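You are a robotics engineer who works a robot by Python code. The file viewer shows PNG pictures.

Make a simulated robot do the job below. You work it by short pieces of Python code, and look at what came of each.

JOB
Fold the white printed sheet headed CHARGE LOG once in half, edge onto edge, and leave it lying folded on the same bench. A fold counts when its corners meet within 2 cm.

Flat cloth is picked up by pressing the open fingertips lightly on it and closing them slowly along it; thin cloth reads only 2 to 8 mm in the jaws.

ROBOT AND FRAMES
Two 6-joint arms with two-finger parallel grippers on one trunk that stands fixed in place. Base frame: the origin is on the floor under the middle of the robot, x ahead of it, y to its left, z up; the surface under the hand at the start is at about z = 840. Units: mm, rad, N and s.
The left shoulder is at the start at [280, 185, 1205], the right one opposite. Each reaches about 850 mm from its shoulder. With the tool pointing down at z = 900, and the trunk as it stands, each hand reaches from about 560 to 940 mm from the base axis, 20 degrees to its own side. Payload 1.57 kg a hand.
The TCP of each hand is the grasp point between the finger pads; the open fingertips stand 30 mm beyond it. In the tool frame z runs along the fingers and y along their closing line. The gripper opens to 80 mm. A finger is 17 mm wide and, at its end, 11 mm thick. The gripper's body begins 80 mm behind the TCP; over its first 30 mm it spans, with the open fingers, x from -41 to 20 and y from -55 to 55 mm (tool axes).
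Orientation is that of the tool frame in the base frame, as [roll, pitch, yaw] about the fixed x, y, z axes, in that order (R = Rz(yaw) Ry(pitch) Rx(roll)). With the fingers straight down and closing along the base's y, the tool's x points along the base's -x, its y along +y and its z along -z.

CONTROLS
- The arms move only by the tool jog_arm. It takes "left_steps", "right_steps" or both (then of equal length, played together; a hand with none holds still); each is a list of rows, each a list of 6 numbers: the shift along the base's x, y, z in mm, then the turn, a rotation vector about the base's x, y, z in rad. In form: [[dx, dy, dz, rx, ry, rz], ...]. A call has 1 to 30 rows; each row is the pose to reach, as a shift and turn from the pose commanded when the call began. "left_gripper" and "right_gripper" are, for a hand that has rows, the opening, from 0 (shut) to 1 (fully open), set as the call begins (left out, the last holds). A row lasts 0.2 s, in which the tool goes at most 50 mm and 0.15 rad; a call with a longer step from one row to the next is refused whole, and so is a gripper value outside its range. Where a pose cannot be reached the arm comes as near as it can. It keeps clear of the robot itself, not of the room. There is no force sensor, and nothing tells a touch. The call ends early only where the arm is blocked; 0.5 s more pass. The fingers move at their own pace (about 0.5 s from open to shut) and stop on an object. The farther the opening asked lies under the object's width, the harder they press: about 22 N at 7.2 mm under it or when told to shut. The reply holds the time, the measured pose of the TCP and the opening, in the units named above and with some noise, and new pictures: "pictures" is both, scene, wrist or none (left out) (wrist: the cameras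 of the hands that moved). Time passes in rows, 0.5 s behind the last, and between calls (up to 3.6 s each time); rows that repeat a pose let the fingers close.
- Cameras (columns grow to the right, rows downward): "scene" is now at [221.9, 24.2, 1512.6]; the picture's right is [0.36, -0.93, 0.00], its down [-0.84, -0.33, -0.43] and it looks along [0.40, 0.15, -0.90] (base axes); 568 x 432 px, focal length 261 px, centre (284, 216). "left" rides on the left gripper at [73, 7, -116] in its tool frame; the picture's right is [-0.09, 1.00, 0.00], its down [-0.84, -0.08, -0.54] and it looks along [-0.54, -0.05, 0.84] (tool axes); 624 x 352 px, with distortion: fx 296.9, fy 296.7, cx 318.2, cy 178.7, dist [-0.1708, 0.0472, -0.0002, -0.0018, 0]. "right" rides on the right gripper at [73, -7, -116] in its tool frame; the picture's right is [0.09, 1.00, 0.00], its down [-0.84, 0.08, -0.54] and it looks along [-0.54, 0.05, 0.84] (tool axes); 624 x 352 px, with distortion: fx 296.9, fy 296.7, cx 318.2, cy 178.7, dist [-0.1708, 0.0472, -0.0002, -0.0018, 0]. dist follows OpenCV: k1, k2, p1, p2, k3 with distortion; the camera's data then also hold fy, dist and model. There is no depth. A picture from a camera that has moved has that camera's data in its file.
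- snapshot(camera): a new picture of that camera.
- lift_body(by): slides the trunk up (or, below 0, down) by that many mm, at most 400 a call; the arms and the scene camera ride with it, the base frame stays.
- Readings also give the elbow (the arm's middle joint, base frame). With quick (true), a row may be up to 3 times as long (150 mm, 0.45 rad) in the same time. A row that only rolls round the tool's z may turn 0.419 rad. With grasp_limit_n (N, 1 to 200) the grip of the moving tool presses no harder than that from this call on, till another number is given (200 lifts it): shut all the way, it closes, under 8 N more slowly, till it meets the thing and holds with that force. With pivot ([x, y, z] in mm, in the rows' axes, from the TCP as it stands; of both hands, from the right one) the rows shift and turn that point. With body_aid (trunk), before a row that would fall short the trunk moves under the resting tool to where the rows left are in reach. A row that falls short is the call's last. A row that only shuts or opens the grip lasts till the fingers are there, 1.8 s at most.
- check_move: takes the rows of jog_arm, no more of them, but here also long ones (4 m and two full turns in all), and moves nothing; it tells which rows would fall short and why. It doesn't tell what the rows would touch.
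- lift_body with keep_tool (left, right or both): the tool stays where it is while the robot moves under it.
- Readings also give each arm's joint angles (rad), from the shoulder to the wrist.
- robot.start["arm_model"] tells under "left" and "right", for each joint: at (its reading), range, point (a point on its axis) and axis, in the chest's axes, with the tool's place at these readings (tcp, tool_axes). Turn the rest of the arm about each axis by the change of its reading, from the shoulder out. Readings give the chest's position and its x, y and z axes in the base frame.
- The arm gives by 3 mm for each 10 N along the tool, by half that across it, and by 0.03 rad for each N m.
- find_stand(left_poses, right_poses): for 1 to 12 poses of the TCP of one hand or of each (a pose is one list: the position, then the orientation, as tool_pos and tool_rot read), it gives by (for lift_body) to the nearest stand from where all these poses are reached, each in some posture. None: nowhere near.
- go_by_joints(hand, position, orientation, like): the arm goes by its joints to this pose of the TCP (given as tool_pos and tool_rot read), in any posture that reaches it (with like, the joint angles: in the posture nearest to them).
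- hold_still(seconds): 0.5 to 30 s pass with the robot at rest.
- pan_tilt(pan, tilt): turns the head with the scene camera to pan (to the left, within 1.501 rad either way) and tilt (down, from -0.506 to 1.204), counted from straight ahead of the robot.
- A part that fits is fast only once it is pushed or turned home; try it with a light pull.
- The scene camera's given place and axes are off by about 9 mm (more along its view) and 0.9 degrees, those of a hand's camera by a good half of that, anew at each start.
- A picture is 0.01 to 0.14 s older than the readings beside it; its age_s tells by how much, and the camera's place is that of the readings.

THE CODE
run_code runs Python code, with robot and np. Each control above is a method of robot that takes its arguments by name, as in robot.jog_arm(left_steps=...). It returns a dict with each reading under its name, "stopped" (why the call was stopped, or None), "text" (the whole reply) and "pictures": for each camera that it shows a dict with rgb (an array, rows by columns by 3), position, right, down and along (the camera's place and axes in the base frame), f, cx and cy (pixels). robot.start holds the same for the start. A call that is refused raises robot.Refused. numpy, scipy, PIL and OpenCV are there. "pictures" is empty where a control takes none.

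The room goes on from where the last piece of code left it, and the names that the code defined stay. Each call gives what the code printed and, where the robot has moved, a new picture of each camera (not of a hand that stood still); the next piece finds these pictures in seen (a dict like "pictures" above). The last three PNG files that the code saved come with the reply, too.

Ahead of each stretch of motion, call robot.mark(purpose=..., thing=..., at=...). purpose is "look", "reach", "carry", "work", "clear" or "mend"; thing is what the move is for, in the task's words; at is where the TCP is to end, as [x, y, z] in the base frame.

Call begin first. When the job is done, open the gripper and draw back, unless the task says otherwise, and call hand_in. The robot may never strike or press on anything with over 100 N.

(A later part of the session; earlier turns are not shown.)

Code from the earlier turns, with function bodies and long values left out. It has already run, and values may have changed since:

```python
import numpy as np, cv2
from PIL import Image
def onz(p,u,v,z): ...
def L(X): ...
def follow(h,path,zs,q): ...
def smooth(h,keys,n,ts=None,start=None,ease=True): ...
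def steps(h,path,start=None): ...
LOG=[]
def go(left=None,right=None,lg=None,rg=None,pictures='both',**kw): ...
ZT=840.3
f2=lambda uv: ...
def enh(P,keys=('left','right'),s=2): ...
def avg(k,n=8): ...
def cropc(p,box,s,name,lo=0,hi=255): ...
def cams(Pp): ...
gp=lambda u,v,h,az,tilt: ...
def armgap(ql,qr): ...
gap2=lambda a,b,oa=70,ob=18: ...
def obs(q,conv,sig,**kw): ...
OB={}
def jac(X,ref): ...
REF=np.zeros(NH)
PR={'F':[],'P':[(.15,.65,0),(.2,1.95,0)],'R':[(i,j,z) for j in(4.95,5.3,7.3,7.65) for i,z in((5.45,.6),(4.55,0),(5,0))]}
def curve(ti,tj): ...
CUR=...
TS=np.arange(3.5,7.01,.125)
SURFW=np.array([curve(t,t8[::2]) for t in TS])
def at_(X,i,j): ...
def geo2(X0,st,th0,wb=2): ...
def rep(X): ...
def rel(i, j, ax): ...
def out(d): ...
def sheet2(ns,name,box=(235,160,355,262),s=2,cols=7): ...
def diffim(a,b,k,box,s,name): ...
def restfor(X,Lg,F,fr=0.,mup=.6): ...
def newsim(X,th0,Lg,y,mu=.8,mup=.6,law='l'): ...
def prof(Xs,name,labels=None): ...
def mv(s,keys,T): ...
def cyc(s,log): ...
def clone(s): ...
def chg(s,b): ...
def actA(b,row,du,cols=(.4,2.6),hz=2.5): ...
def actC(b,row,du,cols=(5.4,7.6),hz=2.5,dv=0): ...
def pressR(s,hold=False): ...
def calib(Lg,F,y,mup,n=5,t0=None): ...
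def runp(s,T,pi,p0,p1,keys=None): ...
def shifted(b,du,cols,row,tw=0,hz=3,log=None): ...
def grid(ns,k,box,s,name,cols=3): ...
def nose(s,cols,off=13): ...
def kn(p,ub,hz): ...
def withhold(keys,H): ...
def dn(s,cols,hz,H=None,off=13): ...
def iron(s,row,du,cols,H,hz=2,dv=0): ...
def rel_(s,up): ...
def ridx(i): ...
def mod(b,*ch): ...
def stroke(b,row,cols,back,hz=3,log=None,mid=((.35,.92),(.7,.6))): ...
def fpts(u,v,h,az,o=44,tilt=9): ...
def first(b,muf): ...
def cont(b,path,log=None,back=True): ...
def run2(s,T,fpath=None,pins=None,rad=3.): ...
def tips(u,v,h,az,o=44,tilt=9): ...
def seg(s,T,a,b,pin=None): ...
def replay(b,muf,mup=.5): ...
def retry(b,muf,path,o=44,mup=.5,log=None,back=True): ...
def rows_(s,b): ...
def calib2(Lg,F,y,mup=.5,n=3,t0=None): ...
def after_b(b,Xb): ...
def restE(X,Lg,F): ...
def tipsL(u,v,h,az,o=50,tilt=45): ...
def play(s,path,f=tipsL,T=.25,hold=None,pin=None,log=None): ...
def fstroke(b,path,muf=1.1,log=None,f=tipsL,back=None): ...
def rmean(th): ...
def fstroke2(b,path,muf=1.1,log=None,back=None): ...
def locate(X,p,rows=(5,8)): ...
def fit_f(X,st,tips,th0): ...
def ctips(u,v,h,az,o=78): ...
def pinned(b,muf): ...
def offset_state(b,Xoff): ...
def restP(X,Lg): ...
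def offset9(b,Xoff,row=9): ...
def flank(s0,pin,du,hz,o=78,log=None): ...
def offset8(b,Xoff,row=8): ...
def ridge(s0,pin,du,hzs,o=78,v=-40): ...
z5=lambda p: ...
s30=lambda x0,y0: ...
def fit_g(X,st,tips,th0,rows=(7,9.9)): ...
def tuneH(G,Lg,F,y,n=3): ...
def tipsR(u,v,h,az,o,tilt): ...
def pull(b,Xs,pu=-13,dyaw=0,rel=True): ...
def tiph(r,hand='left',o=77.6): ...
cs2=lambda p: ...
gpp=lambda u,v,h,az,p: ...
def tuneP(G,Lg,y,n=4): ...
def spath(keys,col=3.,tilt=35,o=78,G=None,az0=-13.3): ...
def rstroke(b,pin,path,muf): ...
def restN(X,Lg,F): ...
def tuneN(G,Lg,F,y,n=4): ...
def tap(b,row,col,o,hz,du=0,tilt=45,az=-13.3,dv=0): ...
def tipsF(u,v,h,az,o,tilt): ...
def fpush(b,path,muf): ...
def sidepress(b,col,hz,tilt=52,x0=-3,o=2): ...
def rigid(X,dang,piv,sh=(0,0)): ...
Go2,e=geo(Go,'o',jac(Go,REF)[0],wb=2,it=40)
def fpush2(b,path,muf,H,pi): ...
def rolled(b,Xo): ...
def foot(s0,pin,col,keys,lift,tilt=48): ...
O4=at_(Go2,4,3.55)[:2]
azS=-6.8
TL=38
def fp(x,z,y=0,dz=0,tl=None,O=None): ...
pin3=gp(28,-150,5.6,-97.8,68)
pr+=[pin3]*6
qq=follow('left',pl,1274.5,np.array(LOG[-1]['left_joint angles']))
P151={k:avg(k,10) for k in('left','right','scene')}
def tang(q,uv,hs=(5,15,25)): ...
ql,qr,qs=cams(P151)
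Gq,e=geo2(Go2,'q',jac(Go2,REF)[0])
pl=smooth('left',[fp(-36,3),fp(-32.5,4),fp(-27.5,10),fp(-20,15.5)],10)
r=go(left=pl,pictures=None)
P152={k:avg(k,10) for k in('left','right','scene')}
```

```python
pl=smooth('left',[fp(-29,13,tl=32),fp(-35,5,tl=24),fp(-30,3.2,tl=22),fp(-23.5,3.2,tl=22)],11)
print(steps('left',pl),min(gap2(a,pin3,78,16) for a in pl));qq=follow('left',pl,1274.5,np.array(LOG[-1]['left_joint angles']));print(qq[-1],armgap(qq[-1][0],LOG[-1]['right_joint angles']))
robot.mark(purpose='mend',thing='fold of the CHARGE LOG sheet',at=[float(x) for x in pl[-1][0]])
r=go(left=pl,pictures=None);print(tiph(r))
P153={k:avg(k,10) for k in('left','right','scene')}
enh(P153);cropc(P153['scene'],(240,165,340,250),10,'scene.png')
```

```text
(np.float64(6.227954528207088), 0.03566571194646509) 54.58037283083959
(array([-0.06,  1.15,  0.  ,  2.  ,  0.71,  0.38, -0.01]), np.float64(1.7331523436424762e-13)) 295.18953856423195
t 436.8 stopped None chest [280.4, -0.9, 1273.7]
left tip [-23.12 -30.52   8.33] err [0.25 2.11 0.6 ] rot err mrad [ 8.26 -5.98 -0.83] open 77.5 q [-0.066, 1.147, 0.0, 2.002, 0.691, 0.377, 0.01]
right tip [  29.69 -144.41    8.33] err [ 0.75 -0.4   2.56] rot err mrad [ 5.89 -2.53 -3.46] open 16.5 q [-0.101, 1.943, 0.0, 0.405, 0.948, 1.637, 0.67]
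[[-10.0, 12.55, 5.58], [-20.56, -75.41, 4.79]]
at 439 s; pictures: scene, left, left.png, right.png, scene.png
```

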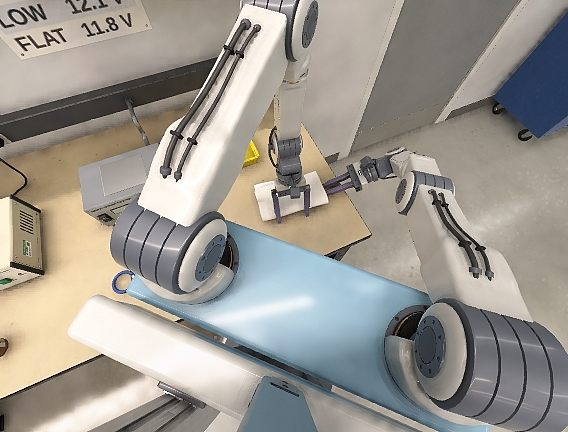

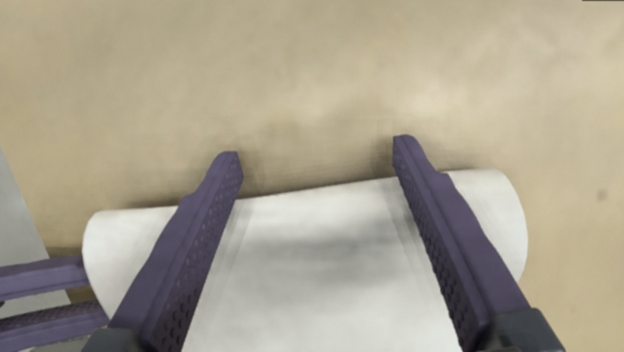

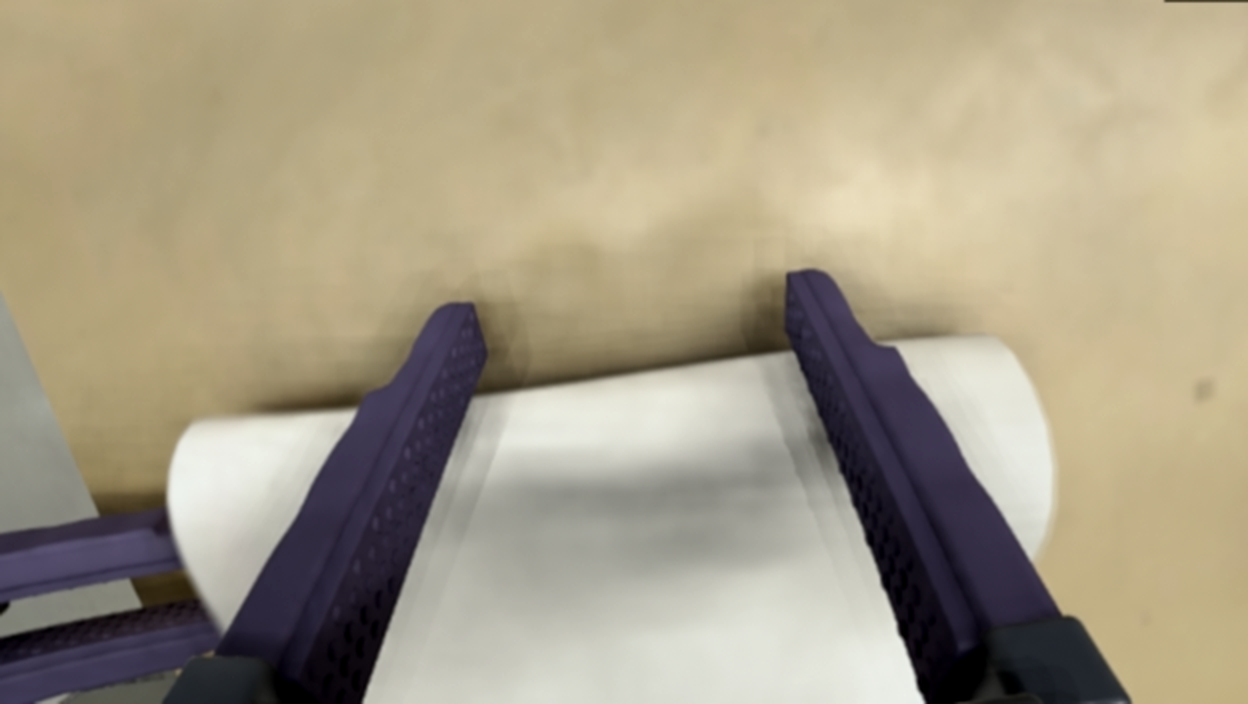

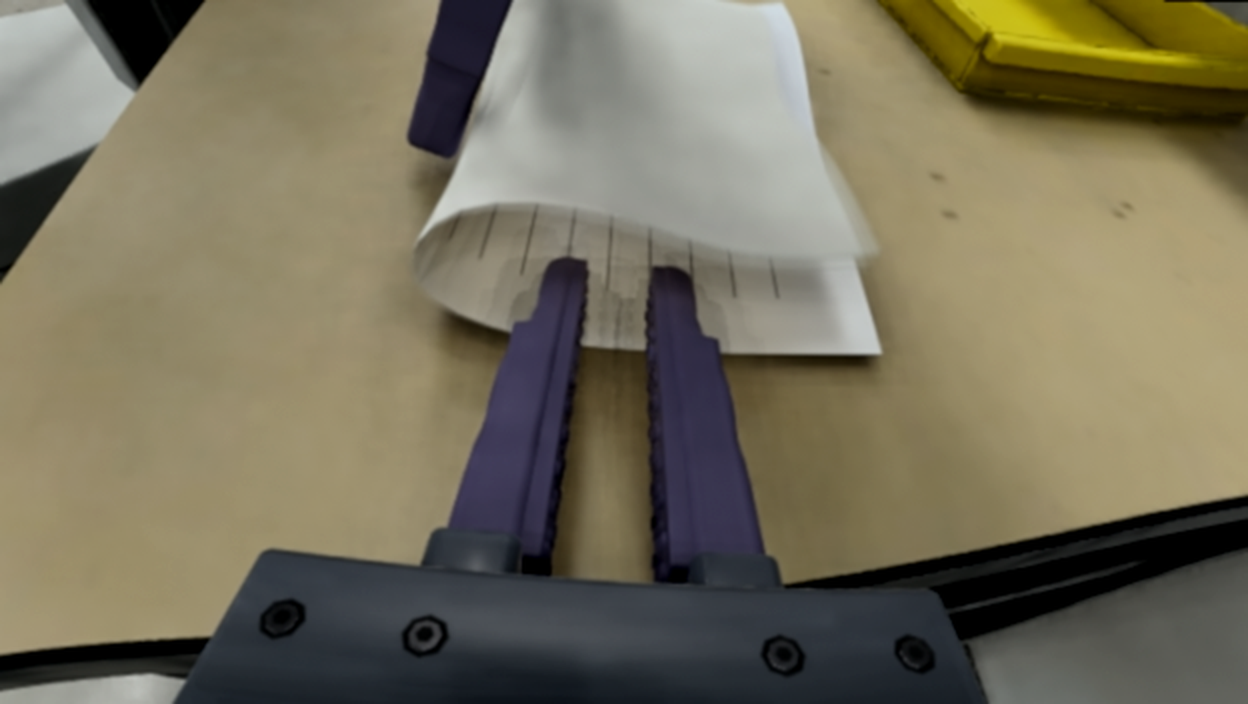

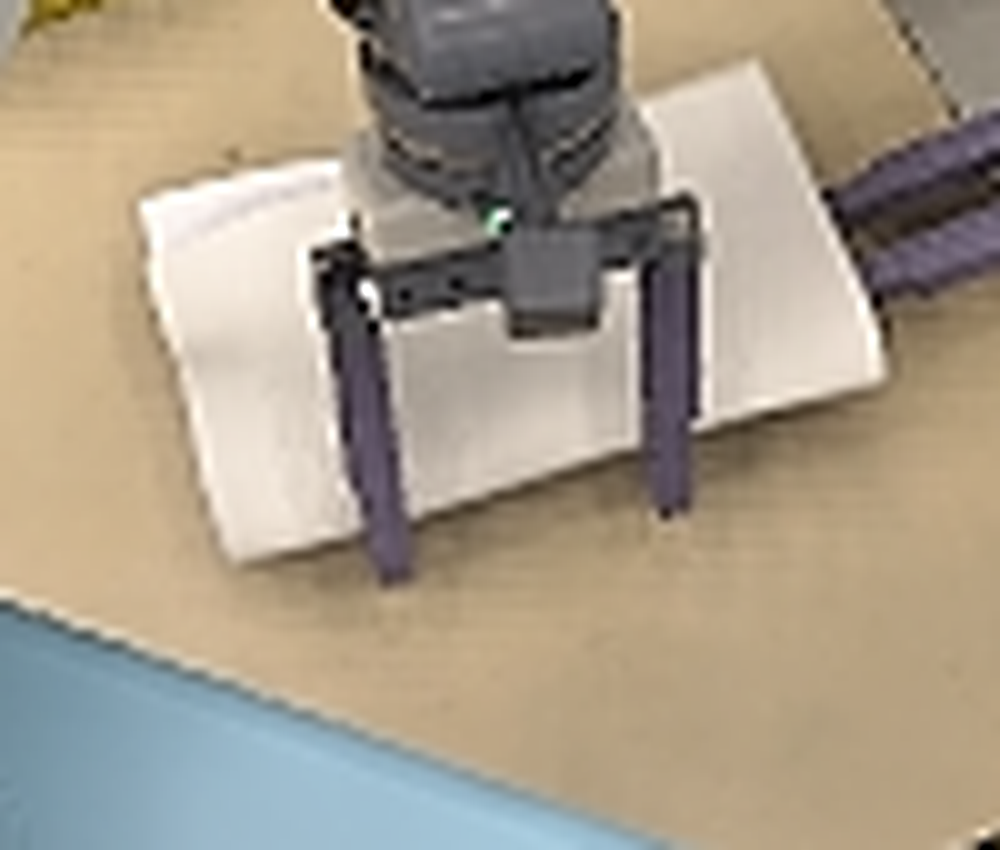

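```python
print(np.round(curve(np.array([5,5.25,5.5]),4).reshape(3,11,9).sum(2),3))
print(np.round(curve(np.array([5]),0).reshape(11,9),3)[3:8,:3]);print(np.round(curve(np.array([5]),4).reshape(11,9),3)[3:8,2:7])
print(SURFW.shape,TS, {k:v.shape for k,v in CUR.items()})
for j in(1.9,5.2,8): 
    c=curve(np.linspace(3.5,6.5,13),j)@Gq;print(j,np.round(c[:,[0,2]],1).tolist())
Pr=avg('right',20);cropc(Pr,(190,20,330,180),8,'a.png',50,230)
```

```text
[[0.   0.   0.   0.   0.17 0.67 0.17 0.   0.   0.   0.  ]
 [0.   0.   0.   0.   0.07 0.61 0.32 0.   0.   0.   0.  ]
 [0.   0.   0.   0.   0.02 0.48 0.48 0.02 0.   0.   0.  ]]
[[0.   0.   0.  ]
 [0.17 0.   0.  ]
 [0.67 0.   0.  ]
 [0.17 0.   0.  ]
 [0.   0.   0.  ]]
[[0.   0.   0.   0.   0.  ]
 [0.   0.03 0.11 0.03 0.  ]
 [0.   0.11 0.44 0.11 0.  ]
 [0.   0.03 0.11 0.03 0.  ]
 [0.   0.   0.   0.   0.  ]]
(29, 41, 99) [3.5  3.62 3.75 3.88 4.   4.12 4.25 4.38 4.5  4.62 4.75 4.88 5.   5.12 5.25 5.38 5.5  5.62 5.75 5.88 6.   6.12 6.25 6.38 6.5  6.62 6.75 6.88 7.  ] {'tf': (81, 99), 'bf': (81, 99), 'tl': (110, 99), 'tr': (110, 99), 'bl': (110, 99), 'br': (110, 99), 'fo': (81, 99)}
1.9 [[26.8, 11.6], [20.0, 10.7], [13.2, 10.2], [6.6, 10.3], [0.5, 11.2], [-4.2, 13.0], [-6.8, 15.7], [-6.9, 19.6], [-4.8, 24.1], [-1.1, 28.9], [3.8, 33.5], [9.2, 37.4], [15.0, 40.4]]
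5.2 [[15.5, 4.6], [8.7, 4.6], [2.1, 5.3], [-4.2, 6.9], [-9.7, 9.3], [-13.6, 12.3], [-15.3, 15.8], [-14.3, 19.6], [-11.2, 23.6], [-6.5, 27.7], [-1.1, 31.8], [4.5, 35.8], [10.0, 39.2]]
8 [[5.9, 1.2], [-0.7, 2.3], [-7.0, 4.3], [-12.8, 7.3], [-17.8, 11.2], [-21.4, 15.8], [-23.3, 20.9], [-23.2, 26.3], [-21.3, 31.7], [-17.9, 36.5], [-13.2, 40.4], [-7.6, 42.9], [-1.4, 44.2]]
at 442 s; pictures: a.png
```

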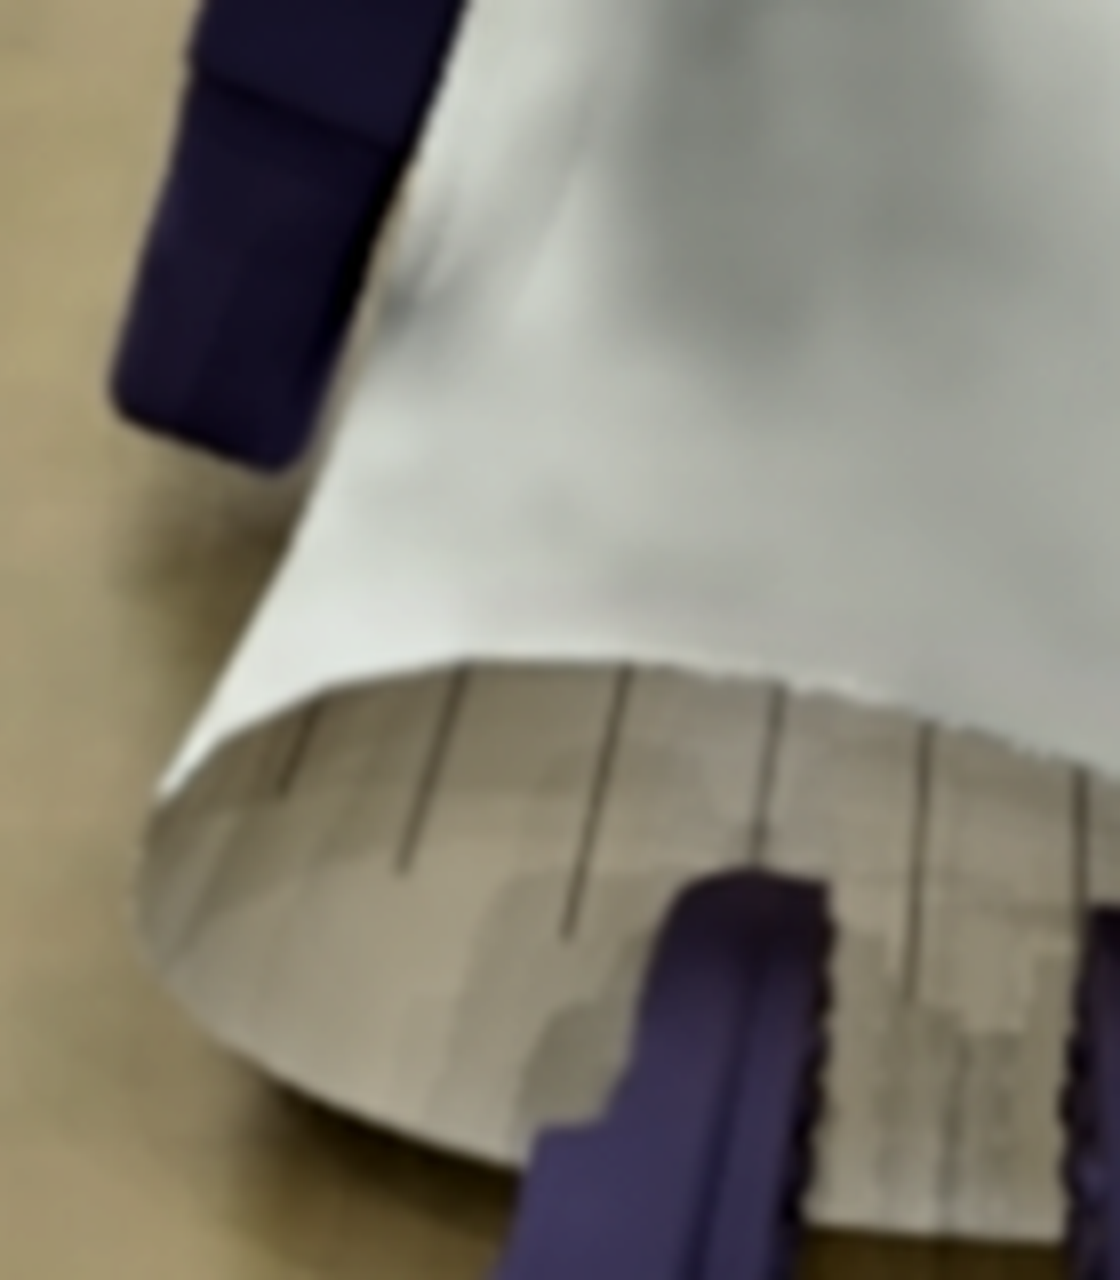

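```python
import inspect
P={k:avg(k,10) for k in ('scene','left','right')}
P154=P
enh(P);cropc(P['scene'],(240,165,340,250),10,'scene.png')
print(azS,O4,TL)
```

```text
-6.8 [  7.62 -36.59] 38
at 442 s; pictures: left.png, right.png, scene.png
```

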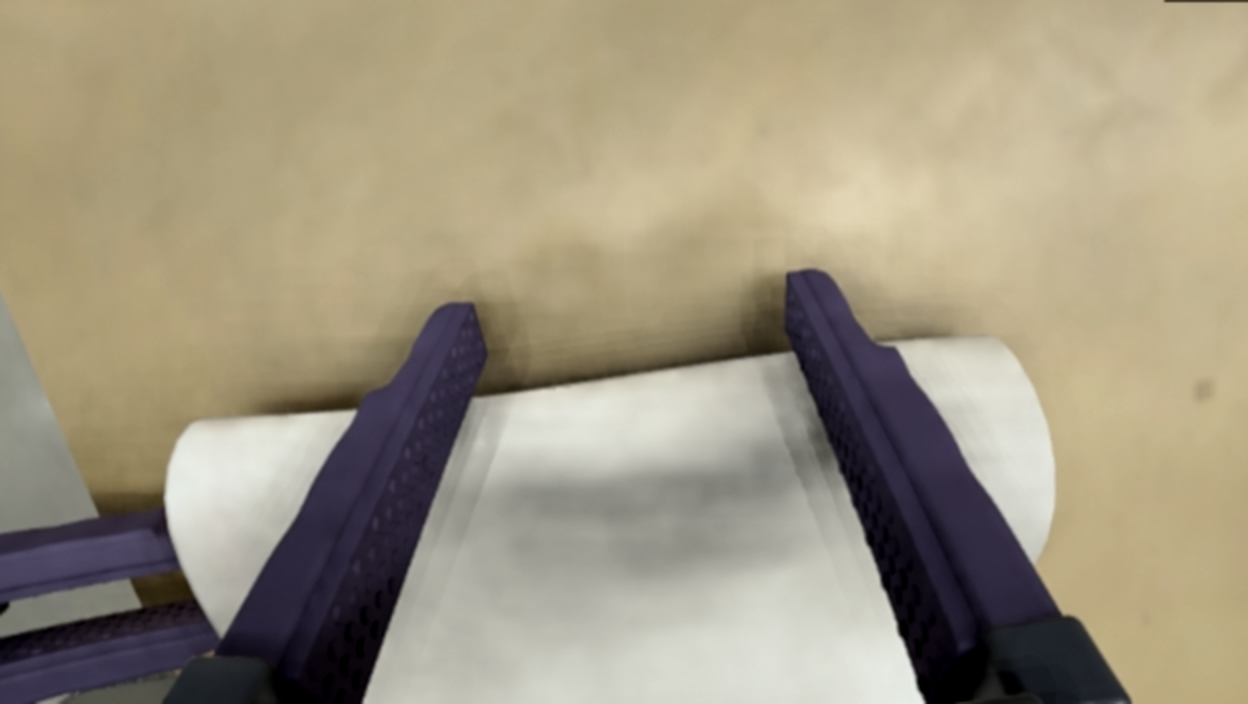

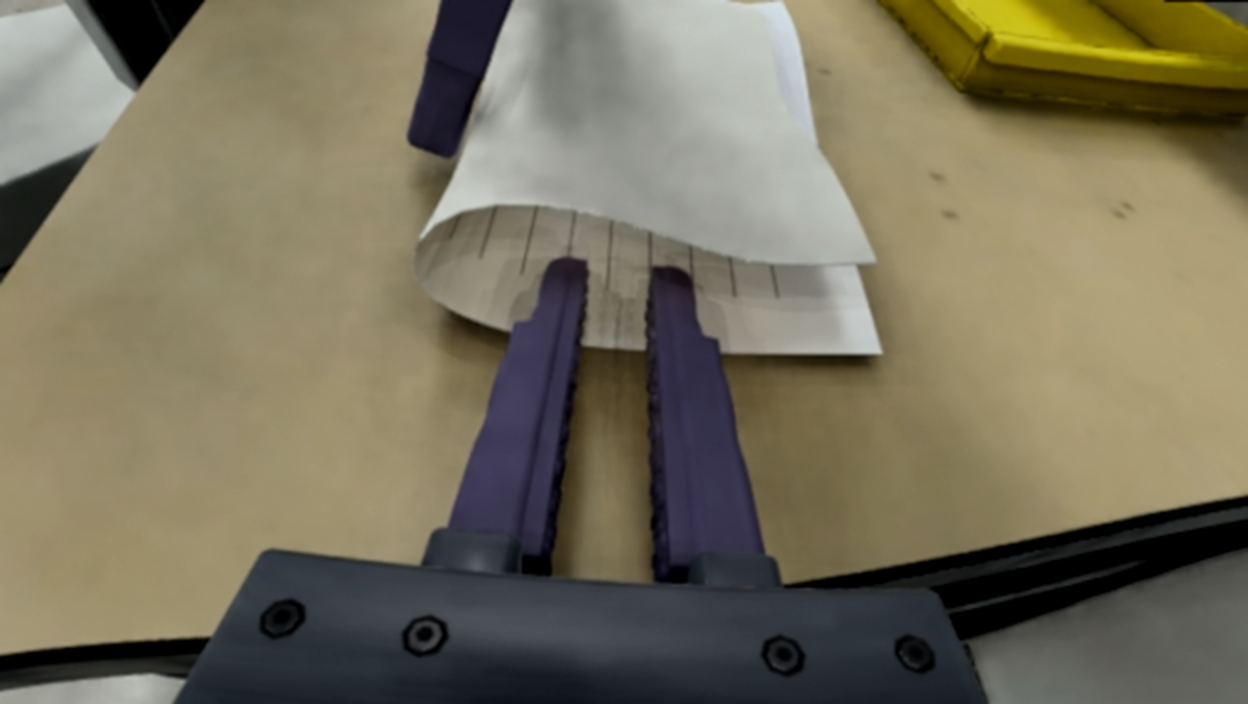

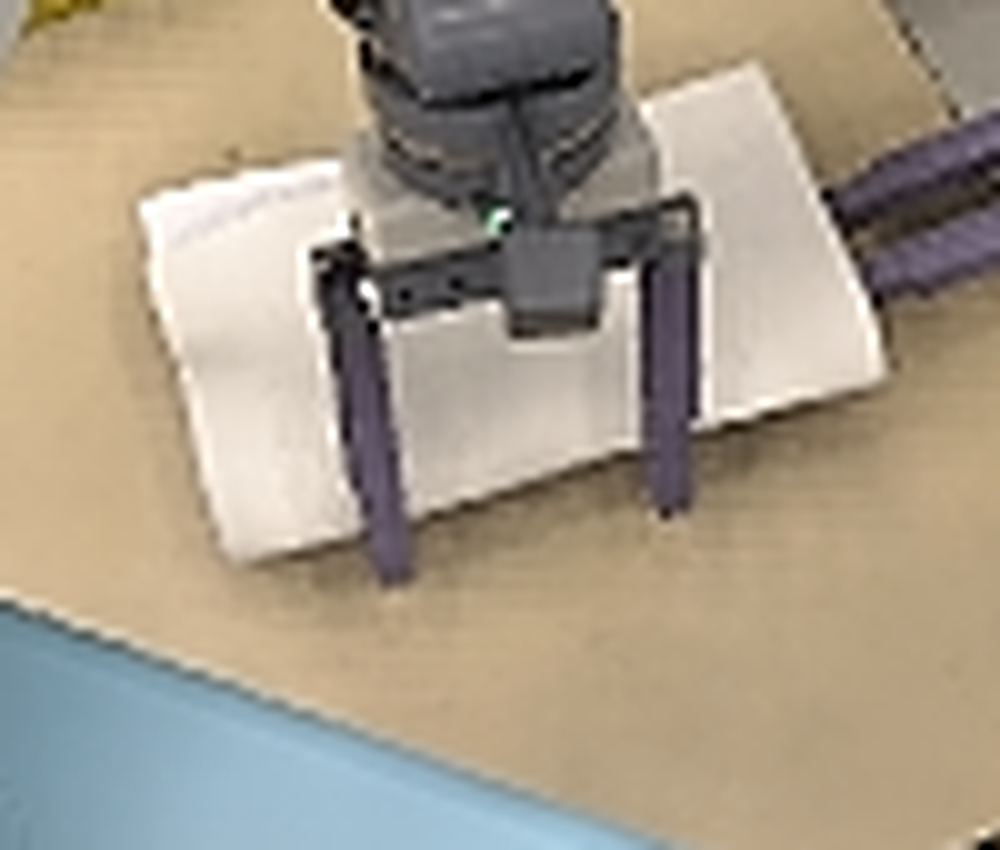

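```python
tg=fp(-17,5,tl=22)
robot.mark(purpose='work',thing='fold of the CHARGE LOG sheet',at=[float(x) for x in tg[0]])
pth=smooth('left',[tg],4)
print(steps('left',pth))
r=go(left=pth,pictures=None)
print(tiph(r))
P={k:avg(k,10) for k in ('scene','left','right')}
P155=P
enh(P);cropc(P['scene'],(240,165,340,250),10,'scene.png')
```

```text
(np.float64(2.0023112865589296), 8.512516964146185e-17)
t 443.5 stopped None chest [280.4, -0.9, 1273.8]
left tip [-19.   -32.92   9.35] err [-2.02  0.47 -0.2 ] rot err mrad [ 8.49 -3.99 -0.84] open 77.4 q [-0.058, 1.145, 0.0, 1.981, 0.649, 0.394, 0.047]
right tip [  30.1  -144.31    8.39] err [ 1.1  -0.32  2.56] rot err mrad [ 7.77 -3.53 -5.31] open 16.5 q [-0.101, 1.943, 0.0, 0.405, 0.949, 1.635, 0.67]
[[-5.88, 10.15, 6.59], [-16.44, -77.82, 5.8]]
at 444 s; pictures: scene, left, left.png, right.png, scene.png
```

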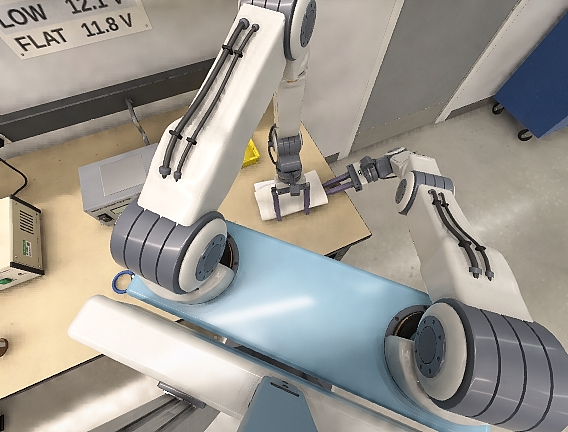

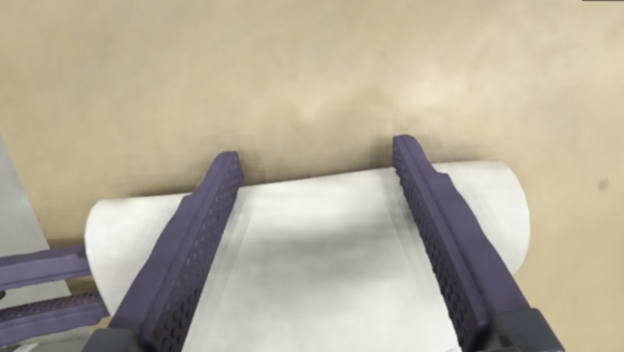

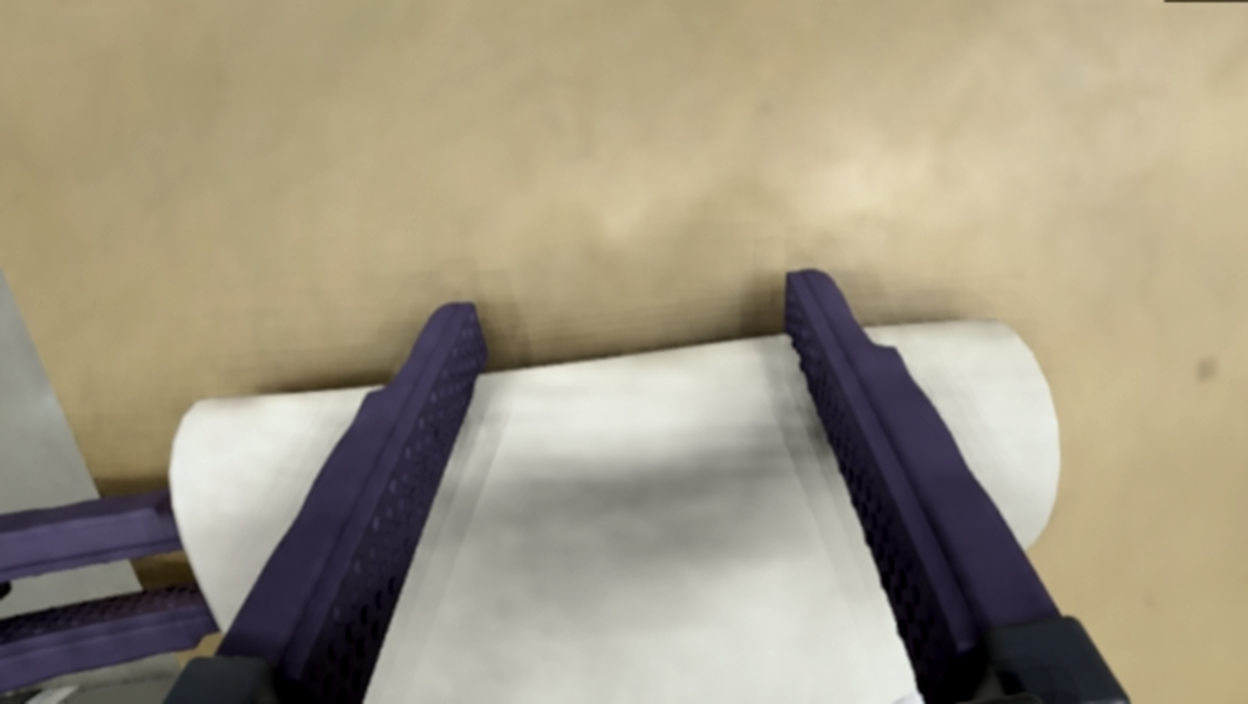

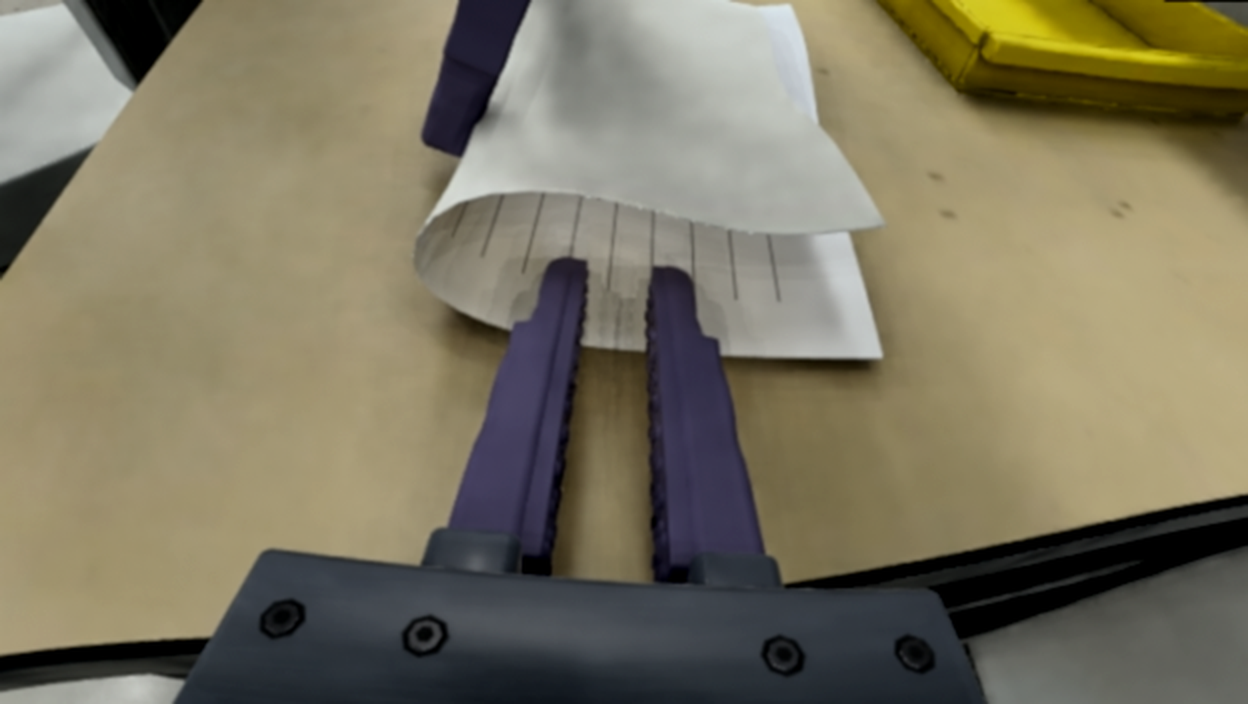

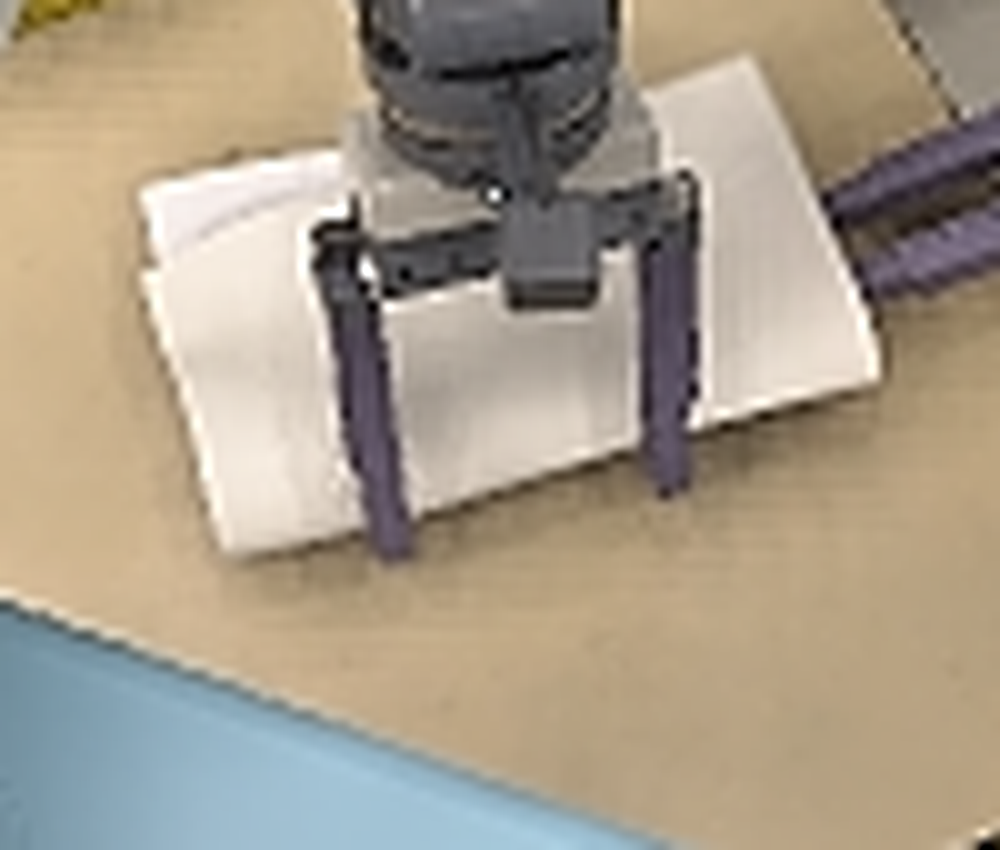

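```python
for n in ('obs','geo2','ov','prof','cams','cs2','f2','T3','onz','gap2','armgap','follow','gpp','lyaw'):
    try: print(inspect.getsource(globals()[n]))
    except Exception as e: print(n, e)
print(type(OB),type(PR));print(OB if len(str(OB))<3000 else str(OB)[:3000]);print(str(PR)[:1500])
rep(Gq)
```

```text
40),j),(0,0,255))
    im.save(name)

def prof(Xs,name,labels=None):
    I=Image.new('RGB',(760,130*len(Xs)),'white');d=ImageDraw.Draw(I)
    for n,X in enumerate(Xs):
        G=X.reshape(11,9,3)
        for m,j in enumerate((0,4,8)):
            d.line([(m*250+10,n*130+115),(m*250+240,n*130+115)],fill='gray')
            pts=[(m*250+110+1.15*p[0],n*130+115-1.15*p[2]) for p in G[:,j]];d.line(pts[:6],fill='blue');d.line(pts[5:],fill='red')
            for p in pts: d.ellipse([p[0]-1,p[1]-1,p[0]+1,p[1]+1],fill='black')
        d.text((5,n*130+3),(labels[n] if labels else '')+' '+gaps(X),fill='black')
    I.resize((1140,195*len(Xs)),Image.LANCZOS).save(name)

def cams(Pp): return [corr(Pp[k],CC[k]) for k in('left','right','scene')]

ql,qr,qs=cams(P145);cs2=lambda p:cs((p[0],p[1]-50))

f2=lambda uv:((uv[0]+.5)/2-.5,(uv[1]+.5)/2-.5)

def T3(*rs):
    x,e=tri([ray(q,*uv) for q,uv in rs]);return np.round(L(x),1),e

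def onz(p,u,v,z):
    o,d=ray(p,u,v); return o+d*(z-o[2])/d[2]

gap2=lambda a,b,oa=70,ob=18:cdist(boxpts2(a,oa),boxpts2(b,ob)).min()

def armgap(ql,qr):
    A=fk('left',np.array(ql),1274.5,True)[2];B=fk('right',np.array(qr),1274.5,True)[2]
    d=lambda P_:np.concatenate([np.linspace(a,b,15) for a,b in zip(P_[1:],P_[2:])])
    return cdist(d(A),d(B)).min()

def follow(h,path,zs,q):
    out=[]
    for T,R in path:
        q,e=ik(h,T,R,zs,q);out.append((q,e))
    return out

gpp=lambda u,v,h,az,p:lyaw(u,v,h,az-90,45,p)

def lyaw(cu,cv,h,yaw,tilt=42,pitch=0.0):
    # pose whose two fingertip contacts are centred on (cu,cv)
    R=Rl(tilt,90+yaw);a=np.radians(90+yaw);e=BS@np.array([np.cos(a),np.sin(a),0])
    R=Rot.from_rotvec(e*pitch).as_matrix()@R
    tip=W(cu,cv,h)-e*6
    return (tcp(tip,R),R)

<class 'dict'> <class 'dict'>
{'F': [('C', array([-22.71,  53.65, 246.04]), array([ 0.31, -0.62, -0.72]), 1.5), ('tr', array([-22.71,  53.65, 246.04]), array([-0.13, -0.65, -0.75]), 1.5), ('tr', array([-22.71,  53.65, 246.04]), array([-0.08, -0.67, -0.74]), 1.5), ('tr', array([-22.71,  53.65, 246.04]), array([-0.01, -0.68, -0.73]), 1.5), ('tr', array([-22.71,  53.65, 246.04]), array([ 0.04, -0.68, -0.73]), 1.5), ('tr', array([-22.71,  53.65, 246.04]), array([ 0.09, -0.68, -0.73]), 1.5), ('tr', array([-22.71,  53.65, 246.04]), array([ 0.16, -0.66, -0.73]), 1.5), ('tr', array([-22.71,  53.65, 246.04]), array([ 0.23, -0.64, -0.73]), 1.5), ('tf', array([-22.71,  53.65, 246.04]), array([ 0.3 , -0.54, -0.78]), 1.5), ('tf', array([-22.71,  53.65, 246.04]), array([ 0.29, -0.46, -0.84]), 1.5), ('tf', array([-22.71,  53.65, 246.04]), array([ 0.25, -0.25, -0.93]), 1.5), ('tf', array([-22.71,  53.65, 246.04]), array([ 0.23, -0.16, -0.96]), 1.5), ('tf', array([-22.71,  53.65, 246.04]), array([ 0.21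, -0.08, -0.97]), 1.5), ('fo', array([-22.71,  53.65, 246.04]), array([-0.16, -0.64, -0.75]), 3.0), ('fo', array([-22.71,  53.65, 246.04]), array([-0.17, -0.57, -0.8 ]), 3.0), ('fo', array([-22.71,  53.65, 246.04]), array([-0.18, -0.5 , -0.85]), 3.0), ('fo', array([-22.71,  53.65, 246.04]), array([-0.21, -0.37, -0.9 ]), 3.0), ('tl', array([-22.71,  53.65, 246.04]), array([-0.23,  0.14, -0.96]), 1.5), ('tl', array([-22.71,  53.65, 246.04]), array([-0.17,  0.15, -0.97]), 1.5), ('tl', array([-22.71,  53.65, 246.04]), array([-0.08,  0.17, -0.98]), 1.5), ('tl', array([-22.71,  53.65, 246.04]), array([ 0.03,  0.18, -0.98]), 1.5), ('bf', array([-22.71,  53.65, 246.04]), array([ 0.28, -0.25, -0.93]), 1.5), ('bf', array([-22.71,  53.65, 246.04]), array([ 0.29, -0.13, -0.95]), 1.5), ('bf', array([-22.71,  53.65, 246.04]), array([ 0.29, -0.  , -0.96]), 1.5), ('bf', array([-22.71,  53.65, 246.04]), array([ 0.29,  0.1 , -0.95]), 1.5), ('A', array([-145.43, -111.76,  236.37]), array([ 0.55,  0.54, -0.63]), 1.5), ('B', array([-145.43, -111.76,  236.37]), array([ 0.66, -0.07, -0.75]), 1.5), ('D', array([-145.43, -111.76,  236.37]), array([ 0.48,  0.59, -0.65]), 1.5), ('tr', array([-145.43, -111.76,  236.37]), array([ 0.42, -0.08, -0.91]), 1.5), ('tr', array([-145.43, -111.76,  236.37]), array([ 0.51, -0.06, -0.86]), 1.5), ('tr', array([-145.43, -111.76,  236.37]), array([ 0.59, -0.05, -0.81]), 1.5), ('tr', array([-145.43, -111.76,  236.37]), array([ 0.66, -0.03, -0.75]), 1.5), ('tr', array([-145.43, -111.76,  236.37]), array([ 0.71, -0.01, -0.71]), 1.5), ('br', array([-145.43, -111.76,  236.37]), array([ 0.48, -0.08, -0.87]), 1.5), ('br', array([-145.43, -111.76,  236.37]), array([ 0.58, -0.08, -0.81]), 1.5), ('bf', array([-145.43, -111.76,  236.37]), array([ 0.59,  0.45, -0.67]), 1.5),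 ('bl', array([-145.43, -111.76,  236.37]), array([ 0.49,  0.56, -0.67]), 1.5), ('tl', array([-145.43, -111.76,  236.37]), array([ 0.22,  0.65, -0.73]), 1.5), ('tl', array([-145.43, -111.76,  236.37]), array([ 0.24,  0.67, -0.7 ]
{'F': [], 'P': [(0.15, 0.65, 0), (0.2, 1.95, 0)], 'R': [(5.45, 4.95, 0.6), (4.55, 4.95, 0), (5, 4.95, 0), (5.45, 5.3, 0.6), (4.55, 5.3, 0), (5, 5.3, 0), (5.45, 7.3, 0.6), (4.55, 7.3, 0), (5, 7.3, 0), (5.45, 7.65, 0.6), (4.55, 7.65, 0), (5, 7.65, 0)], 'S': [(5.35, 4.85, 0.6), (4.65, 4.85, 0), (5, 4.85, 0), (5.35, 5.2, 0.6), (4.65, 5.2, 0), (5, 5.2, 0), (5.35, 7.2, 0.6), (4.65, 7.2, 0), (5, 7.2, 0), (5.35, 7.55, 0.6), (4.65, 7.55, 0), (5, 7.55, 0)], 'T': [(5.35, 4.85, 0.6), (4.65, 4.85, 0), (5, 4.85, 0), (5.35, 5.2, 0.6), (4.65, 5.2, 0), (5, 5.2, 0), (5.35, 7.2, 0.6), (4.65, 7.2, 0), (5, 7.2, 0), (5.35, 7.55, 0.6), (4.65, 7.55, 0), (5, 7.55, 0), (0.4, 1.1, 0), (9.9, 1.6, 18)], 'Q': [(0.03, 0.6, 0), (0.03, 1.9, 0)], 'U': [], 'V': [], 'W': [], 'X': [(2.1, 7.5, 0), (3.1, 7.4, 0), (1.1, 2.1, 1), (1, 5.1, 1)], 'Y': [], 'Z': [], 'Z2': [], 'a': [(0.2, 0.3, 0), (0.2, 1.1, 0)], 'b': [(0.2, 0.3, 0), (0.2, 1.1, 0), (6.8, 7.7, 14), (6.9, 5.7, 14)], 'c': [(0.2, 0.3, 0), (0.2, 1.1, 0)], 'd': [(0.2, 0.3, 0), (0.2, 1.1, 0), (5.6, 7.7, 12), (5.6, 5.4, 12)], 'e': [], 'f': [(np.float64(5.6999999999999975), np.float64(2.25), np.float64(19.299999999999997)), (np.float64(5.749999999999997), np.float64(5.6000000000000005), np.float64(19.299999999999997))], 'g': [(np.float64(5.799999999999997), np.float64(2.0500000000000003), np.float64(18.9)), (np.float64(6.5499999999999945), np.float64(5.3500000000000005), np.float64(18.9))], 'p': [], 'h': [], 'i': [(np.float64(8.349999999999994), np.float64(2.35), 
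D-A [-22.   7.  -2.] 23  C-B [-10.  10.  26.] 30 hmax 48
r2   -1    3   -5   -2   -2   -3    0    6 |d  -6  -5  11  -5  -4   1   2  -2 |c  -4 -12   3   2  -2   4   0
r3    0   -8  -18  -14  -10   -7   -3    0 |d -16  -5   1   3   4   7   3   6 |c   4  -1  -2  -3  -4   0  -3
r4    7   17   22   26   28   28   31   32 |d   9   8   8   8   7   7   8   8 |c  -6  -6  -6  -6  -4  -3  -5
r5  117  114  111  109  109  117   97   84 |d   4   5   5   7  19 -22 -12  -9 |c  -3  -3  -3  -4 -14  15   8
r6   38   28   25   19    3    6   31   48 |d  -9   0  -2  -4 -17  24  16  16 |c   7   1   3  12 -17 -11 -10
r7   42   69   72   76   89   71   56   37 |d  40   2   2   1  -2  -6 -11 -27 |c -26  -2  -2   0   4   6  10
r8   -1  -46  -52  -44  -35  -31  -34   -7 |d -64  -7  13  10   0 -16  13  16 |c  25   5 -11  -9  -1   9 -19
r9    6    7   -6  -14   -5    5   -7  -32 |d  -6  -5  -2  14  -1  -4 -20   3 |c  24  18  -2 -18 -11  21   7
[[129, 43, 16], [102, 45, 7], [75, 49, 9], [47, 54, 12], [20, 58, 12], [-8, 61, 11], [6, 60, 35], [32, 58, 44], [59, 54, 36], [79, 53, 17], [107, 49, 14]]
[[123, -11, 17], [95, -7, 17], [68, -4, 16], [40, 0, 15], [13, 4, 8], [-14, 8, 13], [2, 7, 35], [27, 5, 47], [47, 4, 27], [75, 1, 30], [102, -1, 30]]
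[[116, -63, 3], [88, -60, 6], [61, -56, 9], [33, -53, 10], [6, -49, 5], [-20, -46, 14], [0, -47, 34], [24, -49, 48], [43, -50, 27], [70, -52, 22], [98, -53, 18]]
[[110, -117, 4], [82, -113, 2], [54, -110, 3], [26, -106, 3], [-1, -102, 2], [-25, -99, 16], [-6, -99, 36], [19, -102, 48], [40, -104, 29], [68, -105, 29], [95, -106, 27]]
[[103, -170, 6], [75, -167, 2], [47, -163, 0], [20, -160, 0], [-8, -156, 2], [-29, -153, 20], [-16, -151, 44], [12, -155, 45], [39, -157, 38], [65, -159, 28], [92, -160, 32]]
at 444 s; pictures: none, as the robot has not moved
```

```python
def side(Ps,key,box,s,name,lo=0,hi=255):
    ims=[]
    for P_ in Ps:
        a=np.clip((P_[key]['rgb'].astype(float)-lo)*255/(hi-lo),0,255).astype(np.uint8)
        im=Image.fromarray(a).crop(box);ims.append(im.resize((im.width*s,im.height*s),Image.LANCZOS))
    I=Image.new('RGB',(sum(i.width for i in ims),ims[0].height));x=0
    for i in ims: I.paste(i,(x,0));x+=i.width
    I.save(name)
side([P154,P155],'scene',(248,172,292,226),16,'a.png',120,255)
side([P154,P155],'right',(195,0,455,190),3,'b.png',40,230)
```

```text
at 444 s; pictures: a.png, b.png
```

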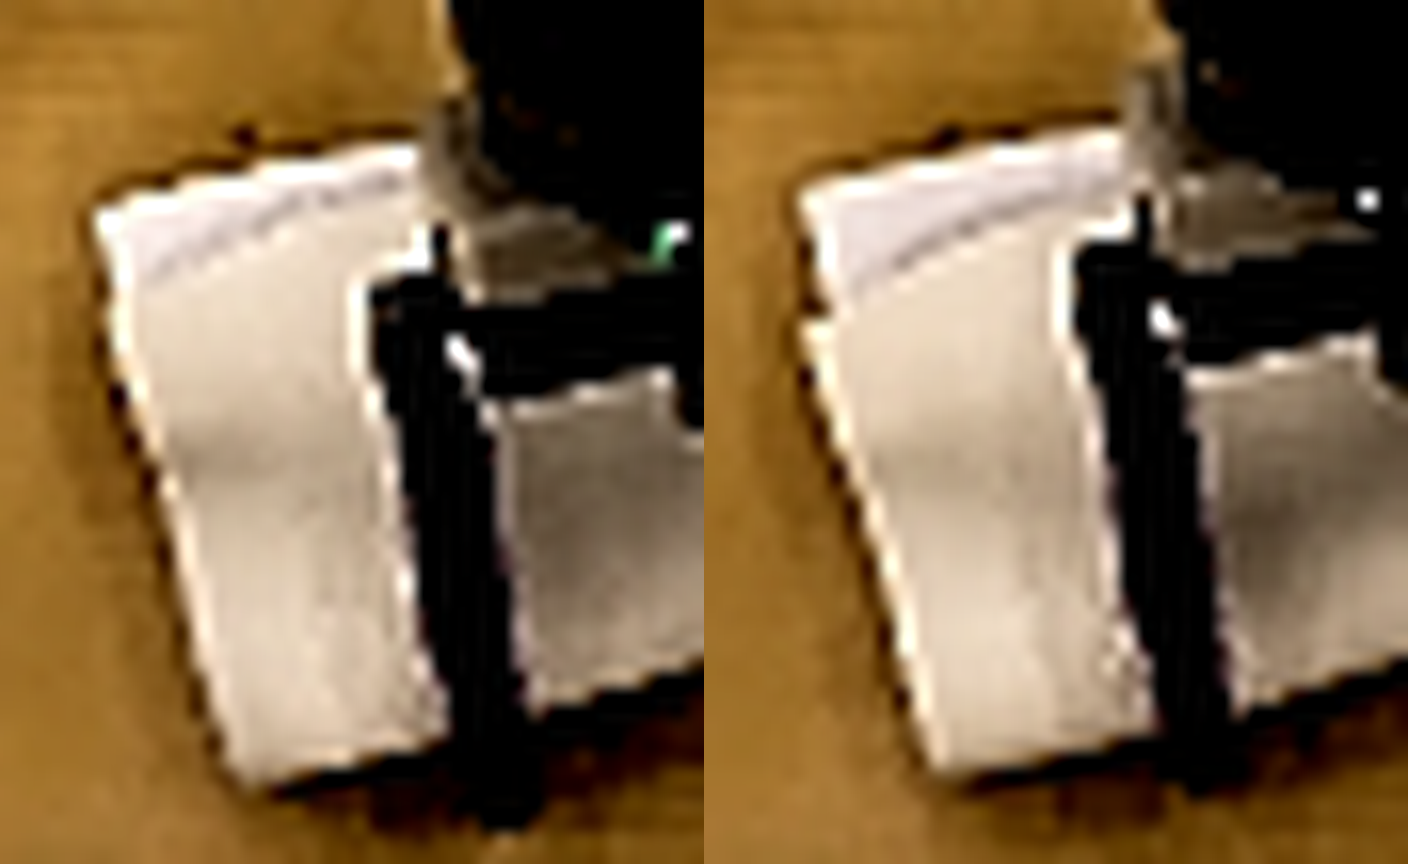

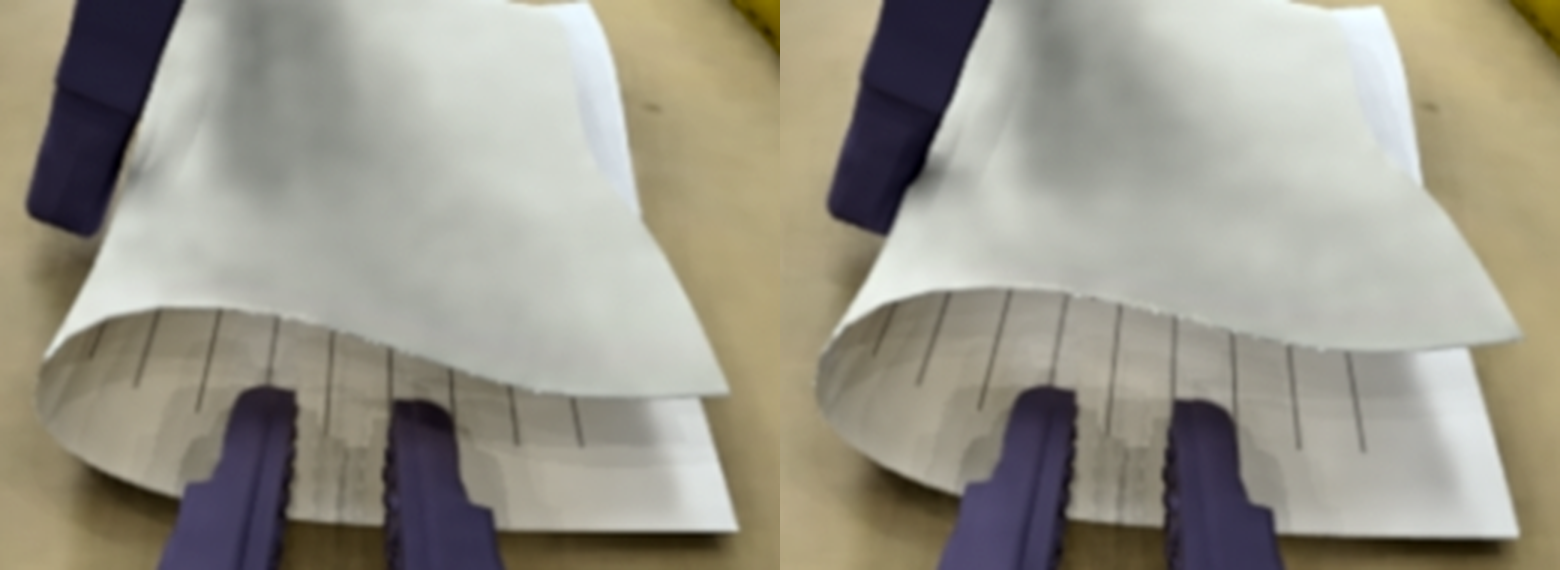

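```python
tg=fp(-13.5,12,tl=23)
robot.mark(purpose='work',thing='fold of the CHARGE LOG sheet',at=[float(x) for x in tg[0]])
pth=smooth('left',[tg],4)
print(steps('left',pth))
r=go(left=pth,pictures=None)
print(tiph(r))
P={k:avg(k,10) for k in ('scene','left','right')}
P156=P
enh(P);cropc(P['scene'],(240,165,340,250),10,'scene.png')
```

```text
(np.float64(2.383212003138609), 0.005181446216858184)
t 445.3 stopped None chest [280.5, -0.9, 1273.7]
left tip [-13.56 -35.41  17.26] err [-0.08 -1.48  0.56] rot err mrad [ 4.83 -3.01  0.56] open 77.6 q [-0.042, 1.134, 0.0, 1.963, 0.606, 0.436, 0.075]
right tip [  30.21 -144.35    8.28] err [ 1.25 -0.32  2.56] rot err mrad [ 3.76 -3.36 -4.24] open 16.5 q [-0.101, 1.937, 0.0, 0.417, 0.949, 1.63, 0.665]
[[-0.56, 7.67, 14.18], [-11.0, -80.31, 13.73]]
at 446 s; pictures: scene, left, left.png, right.png, scene.png
```

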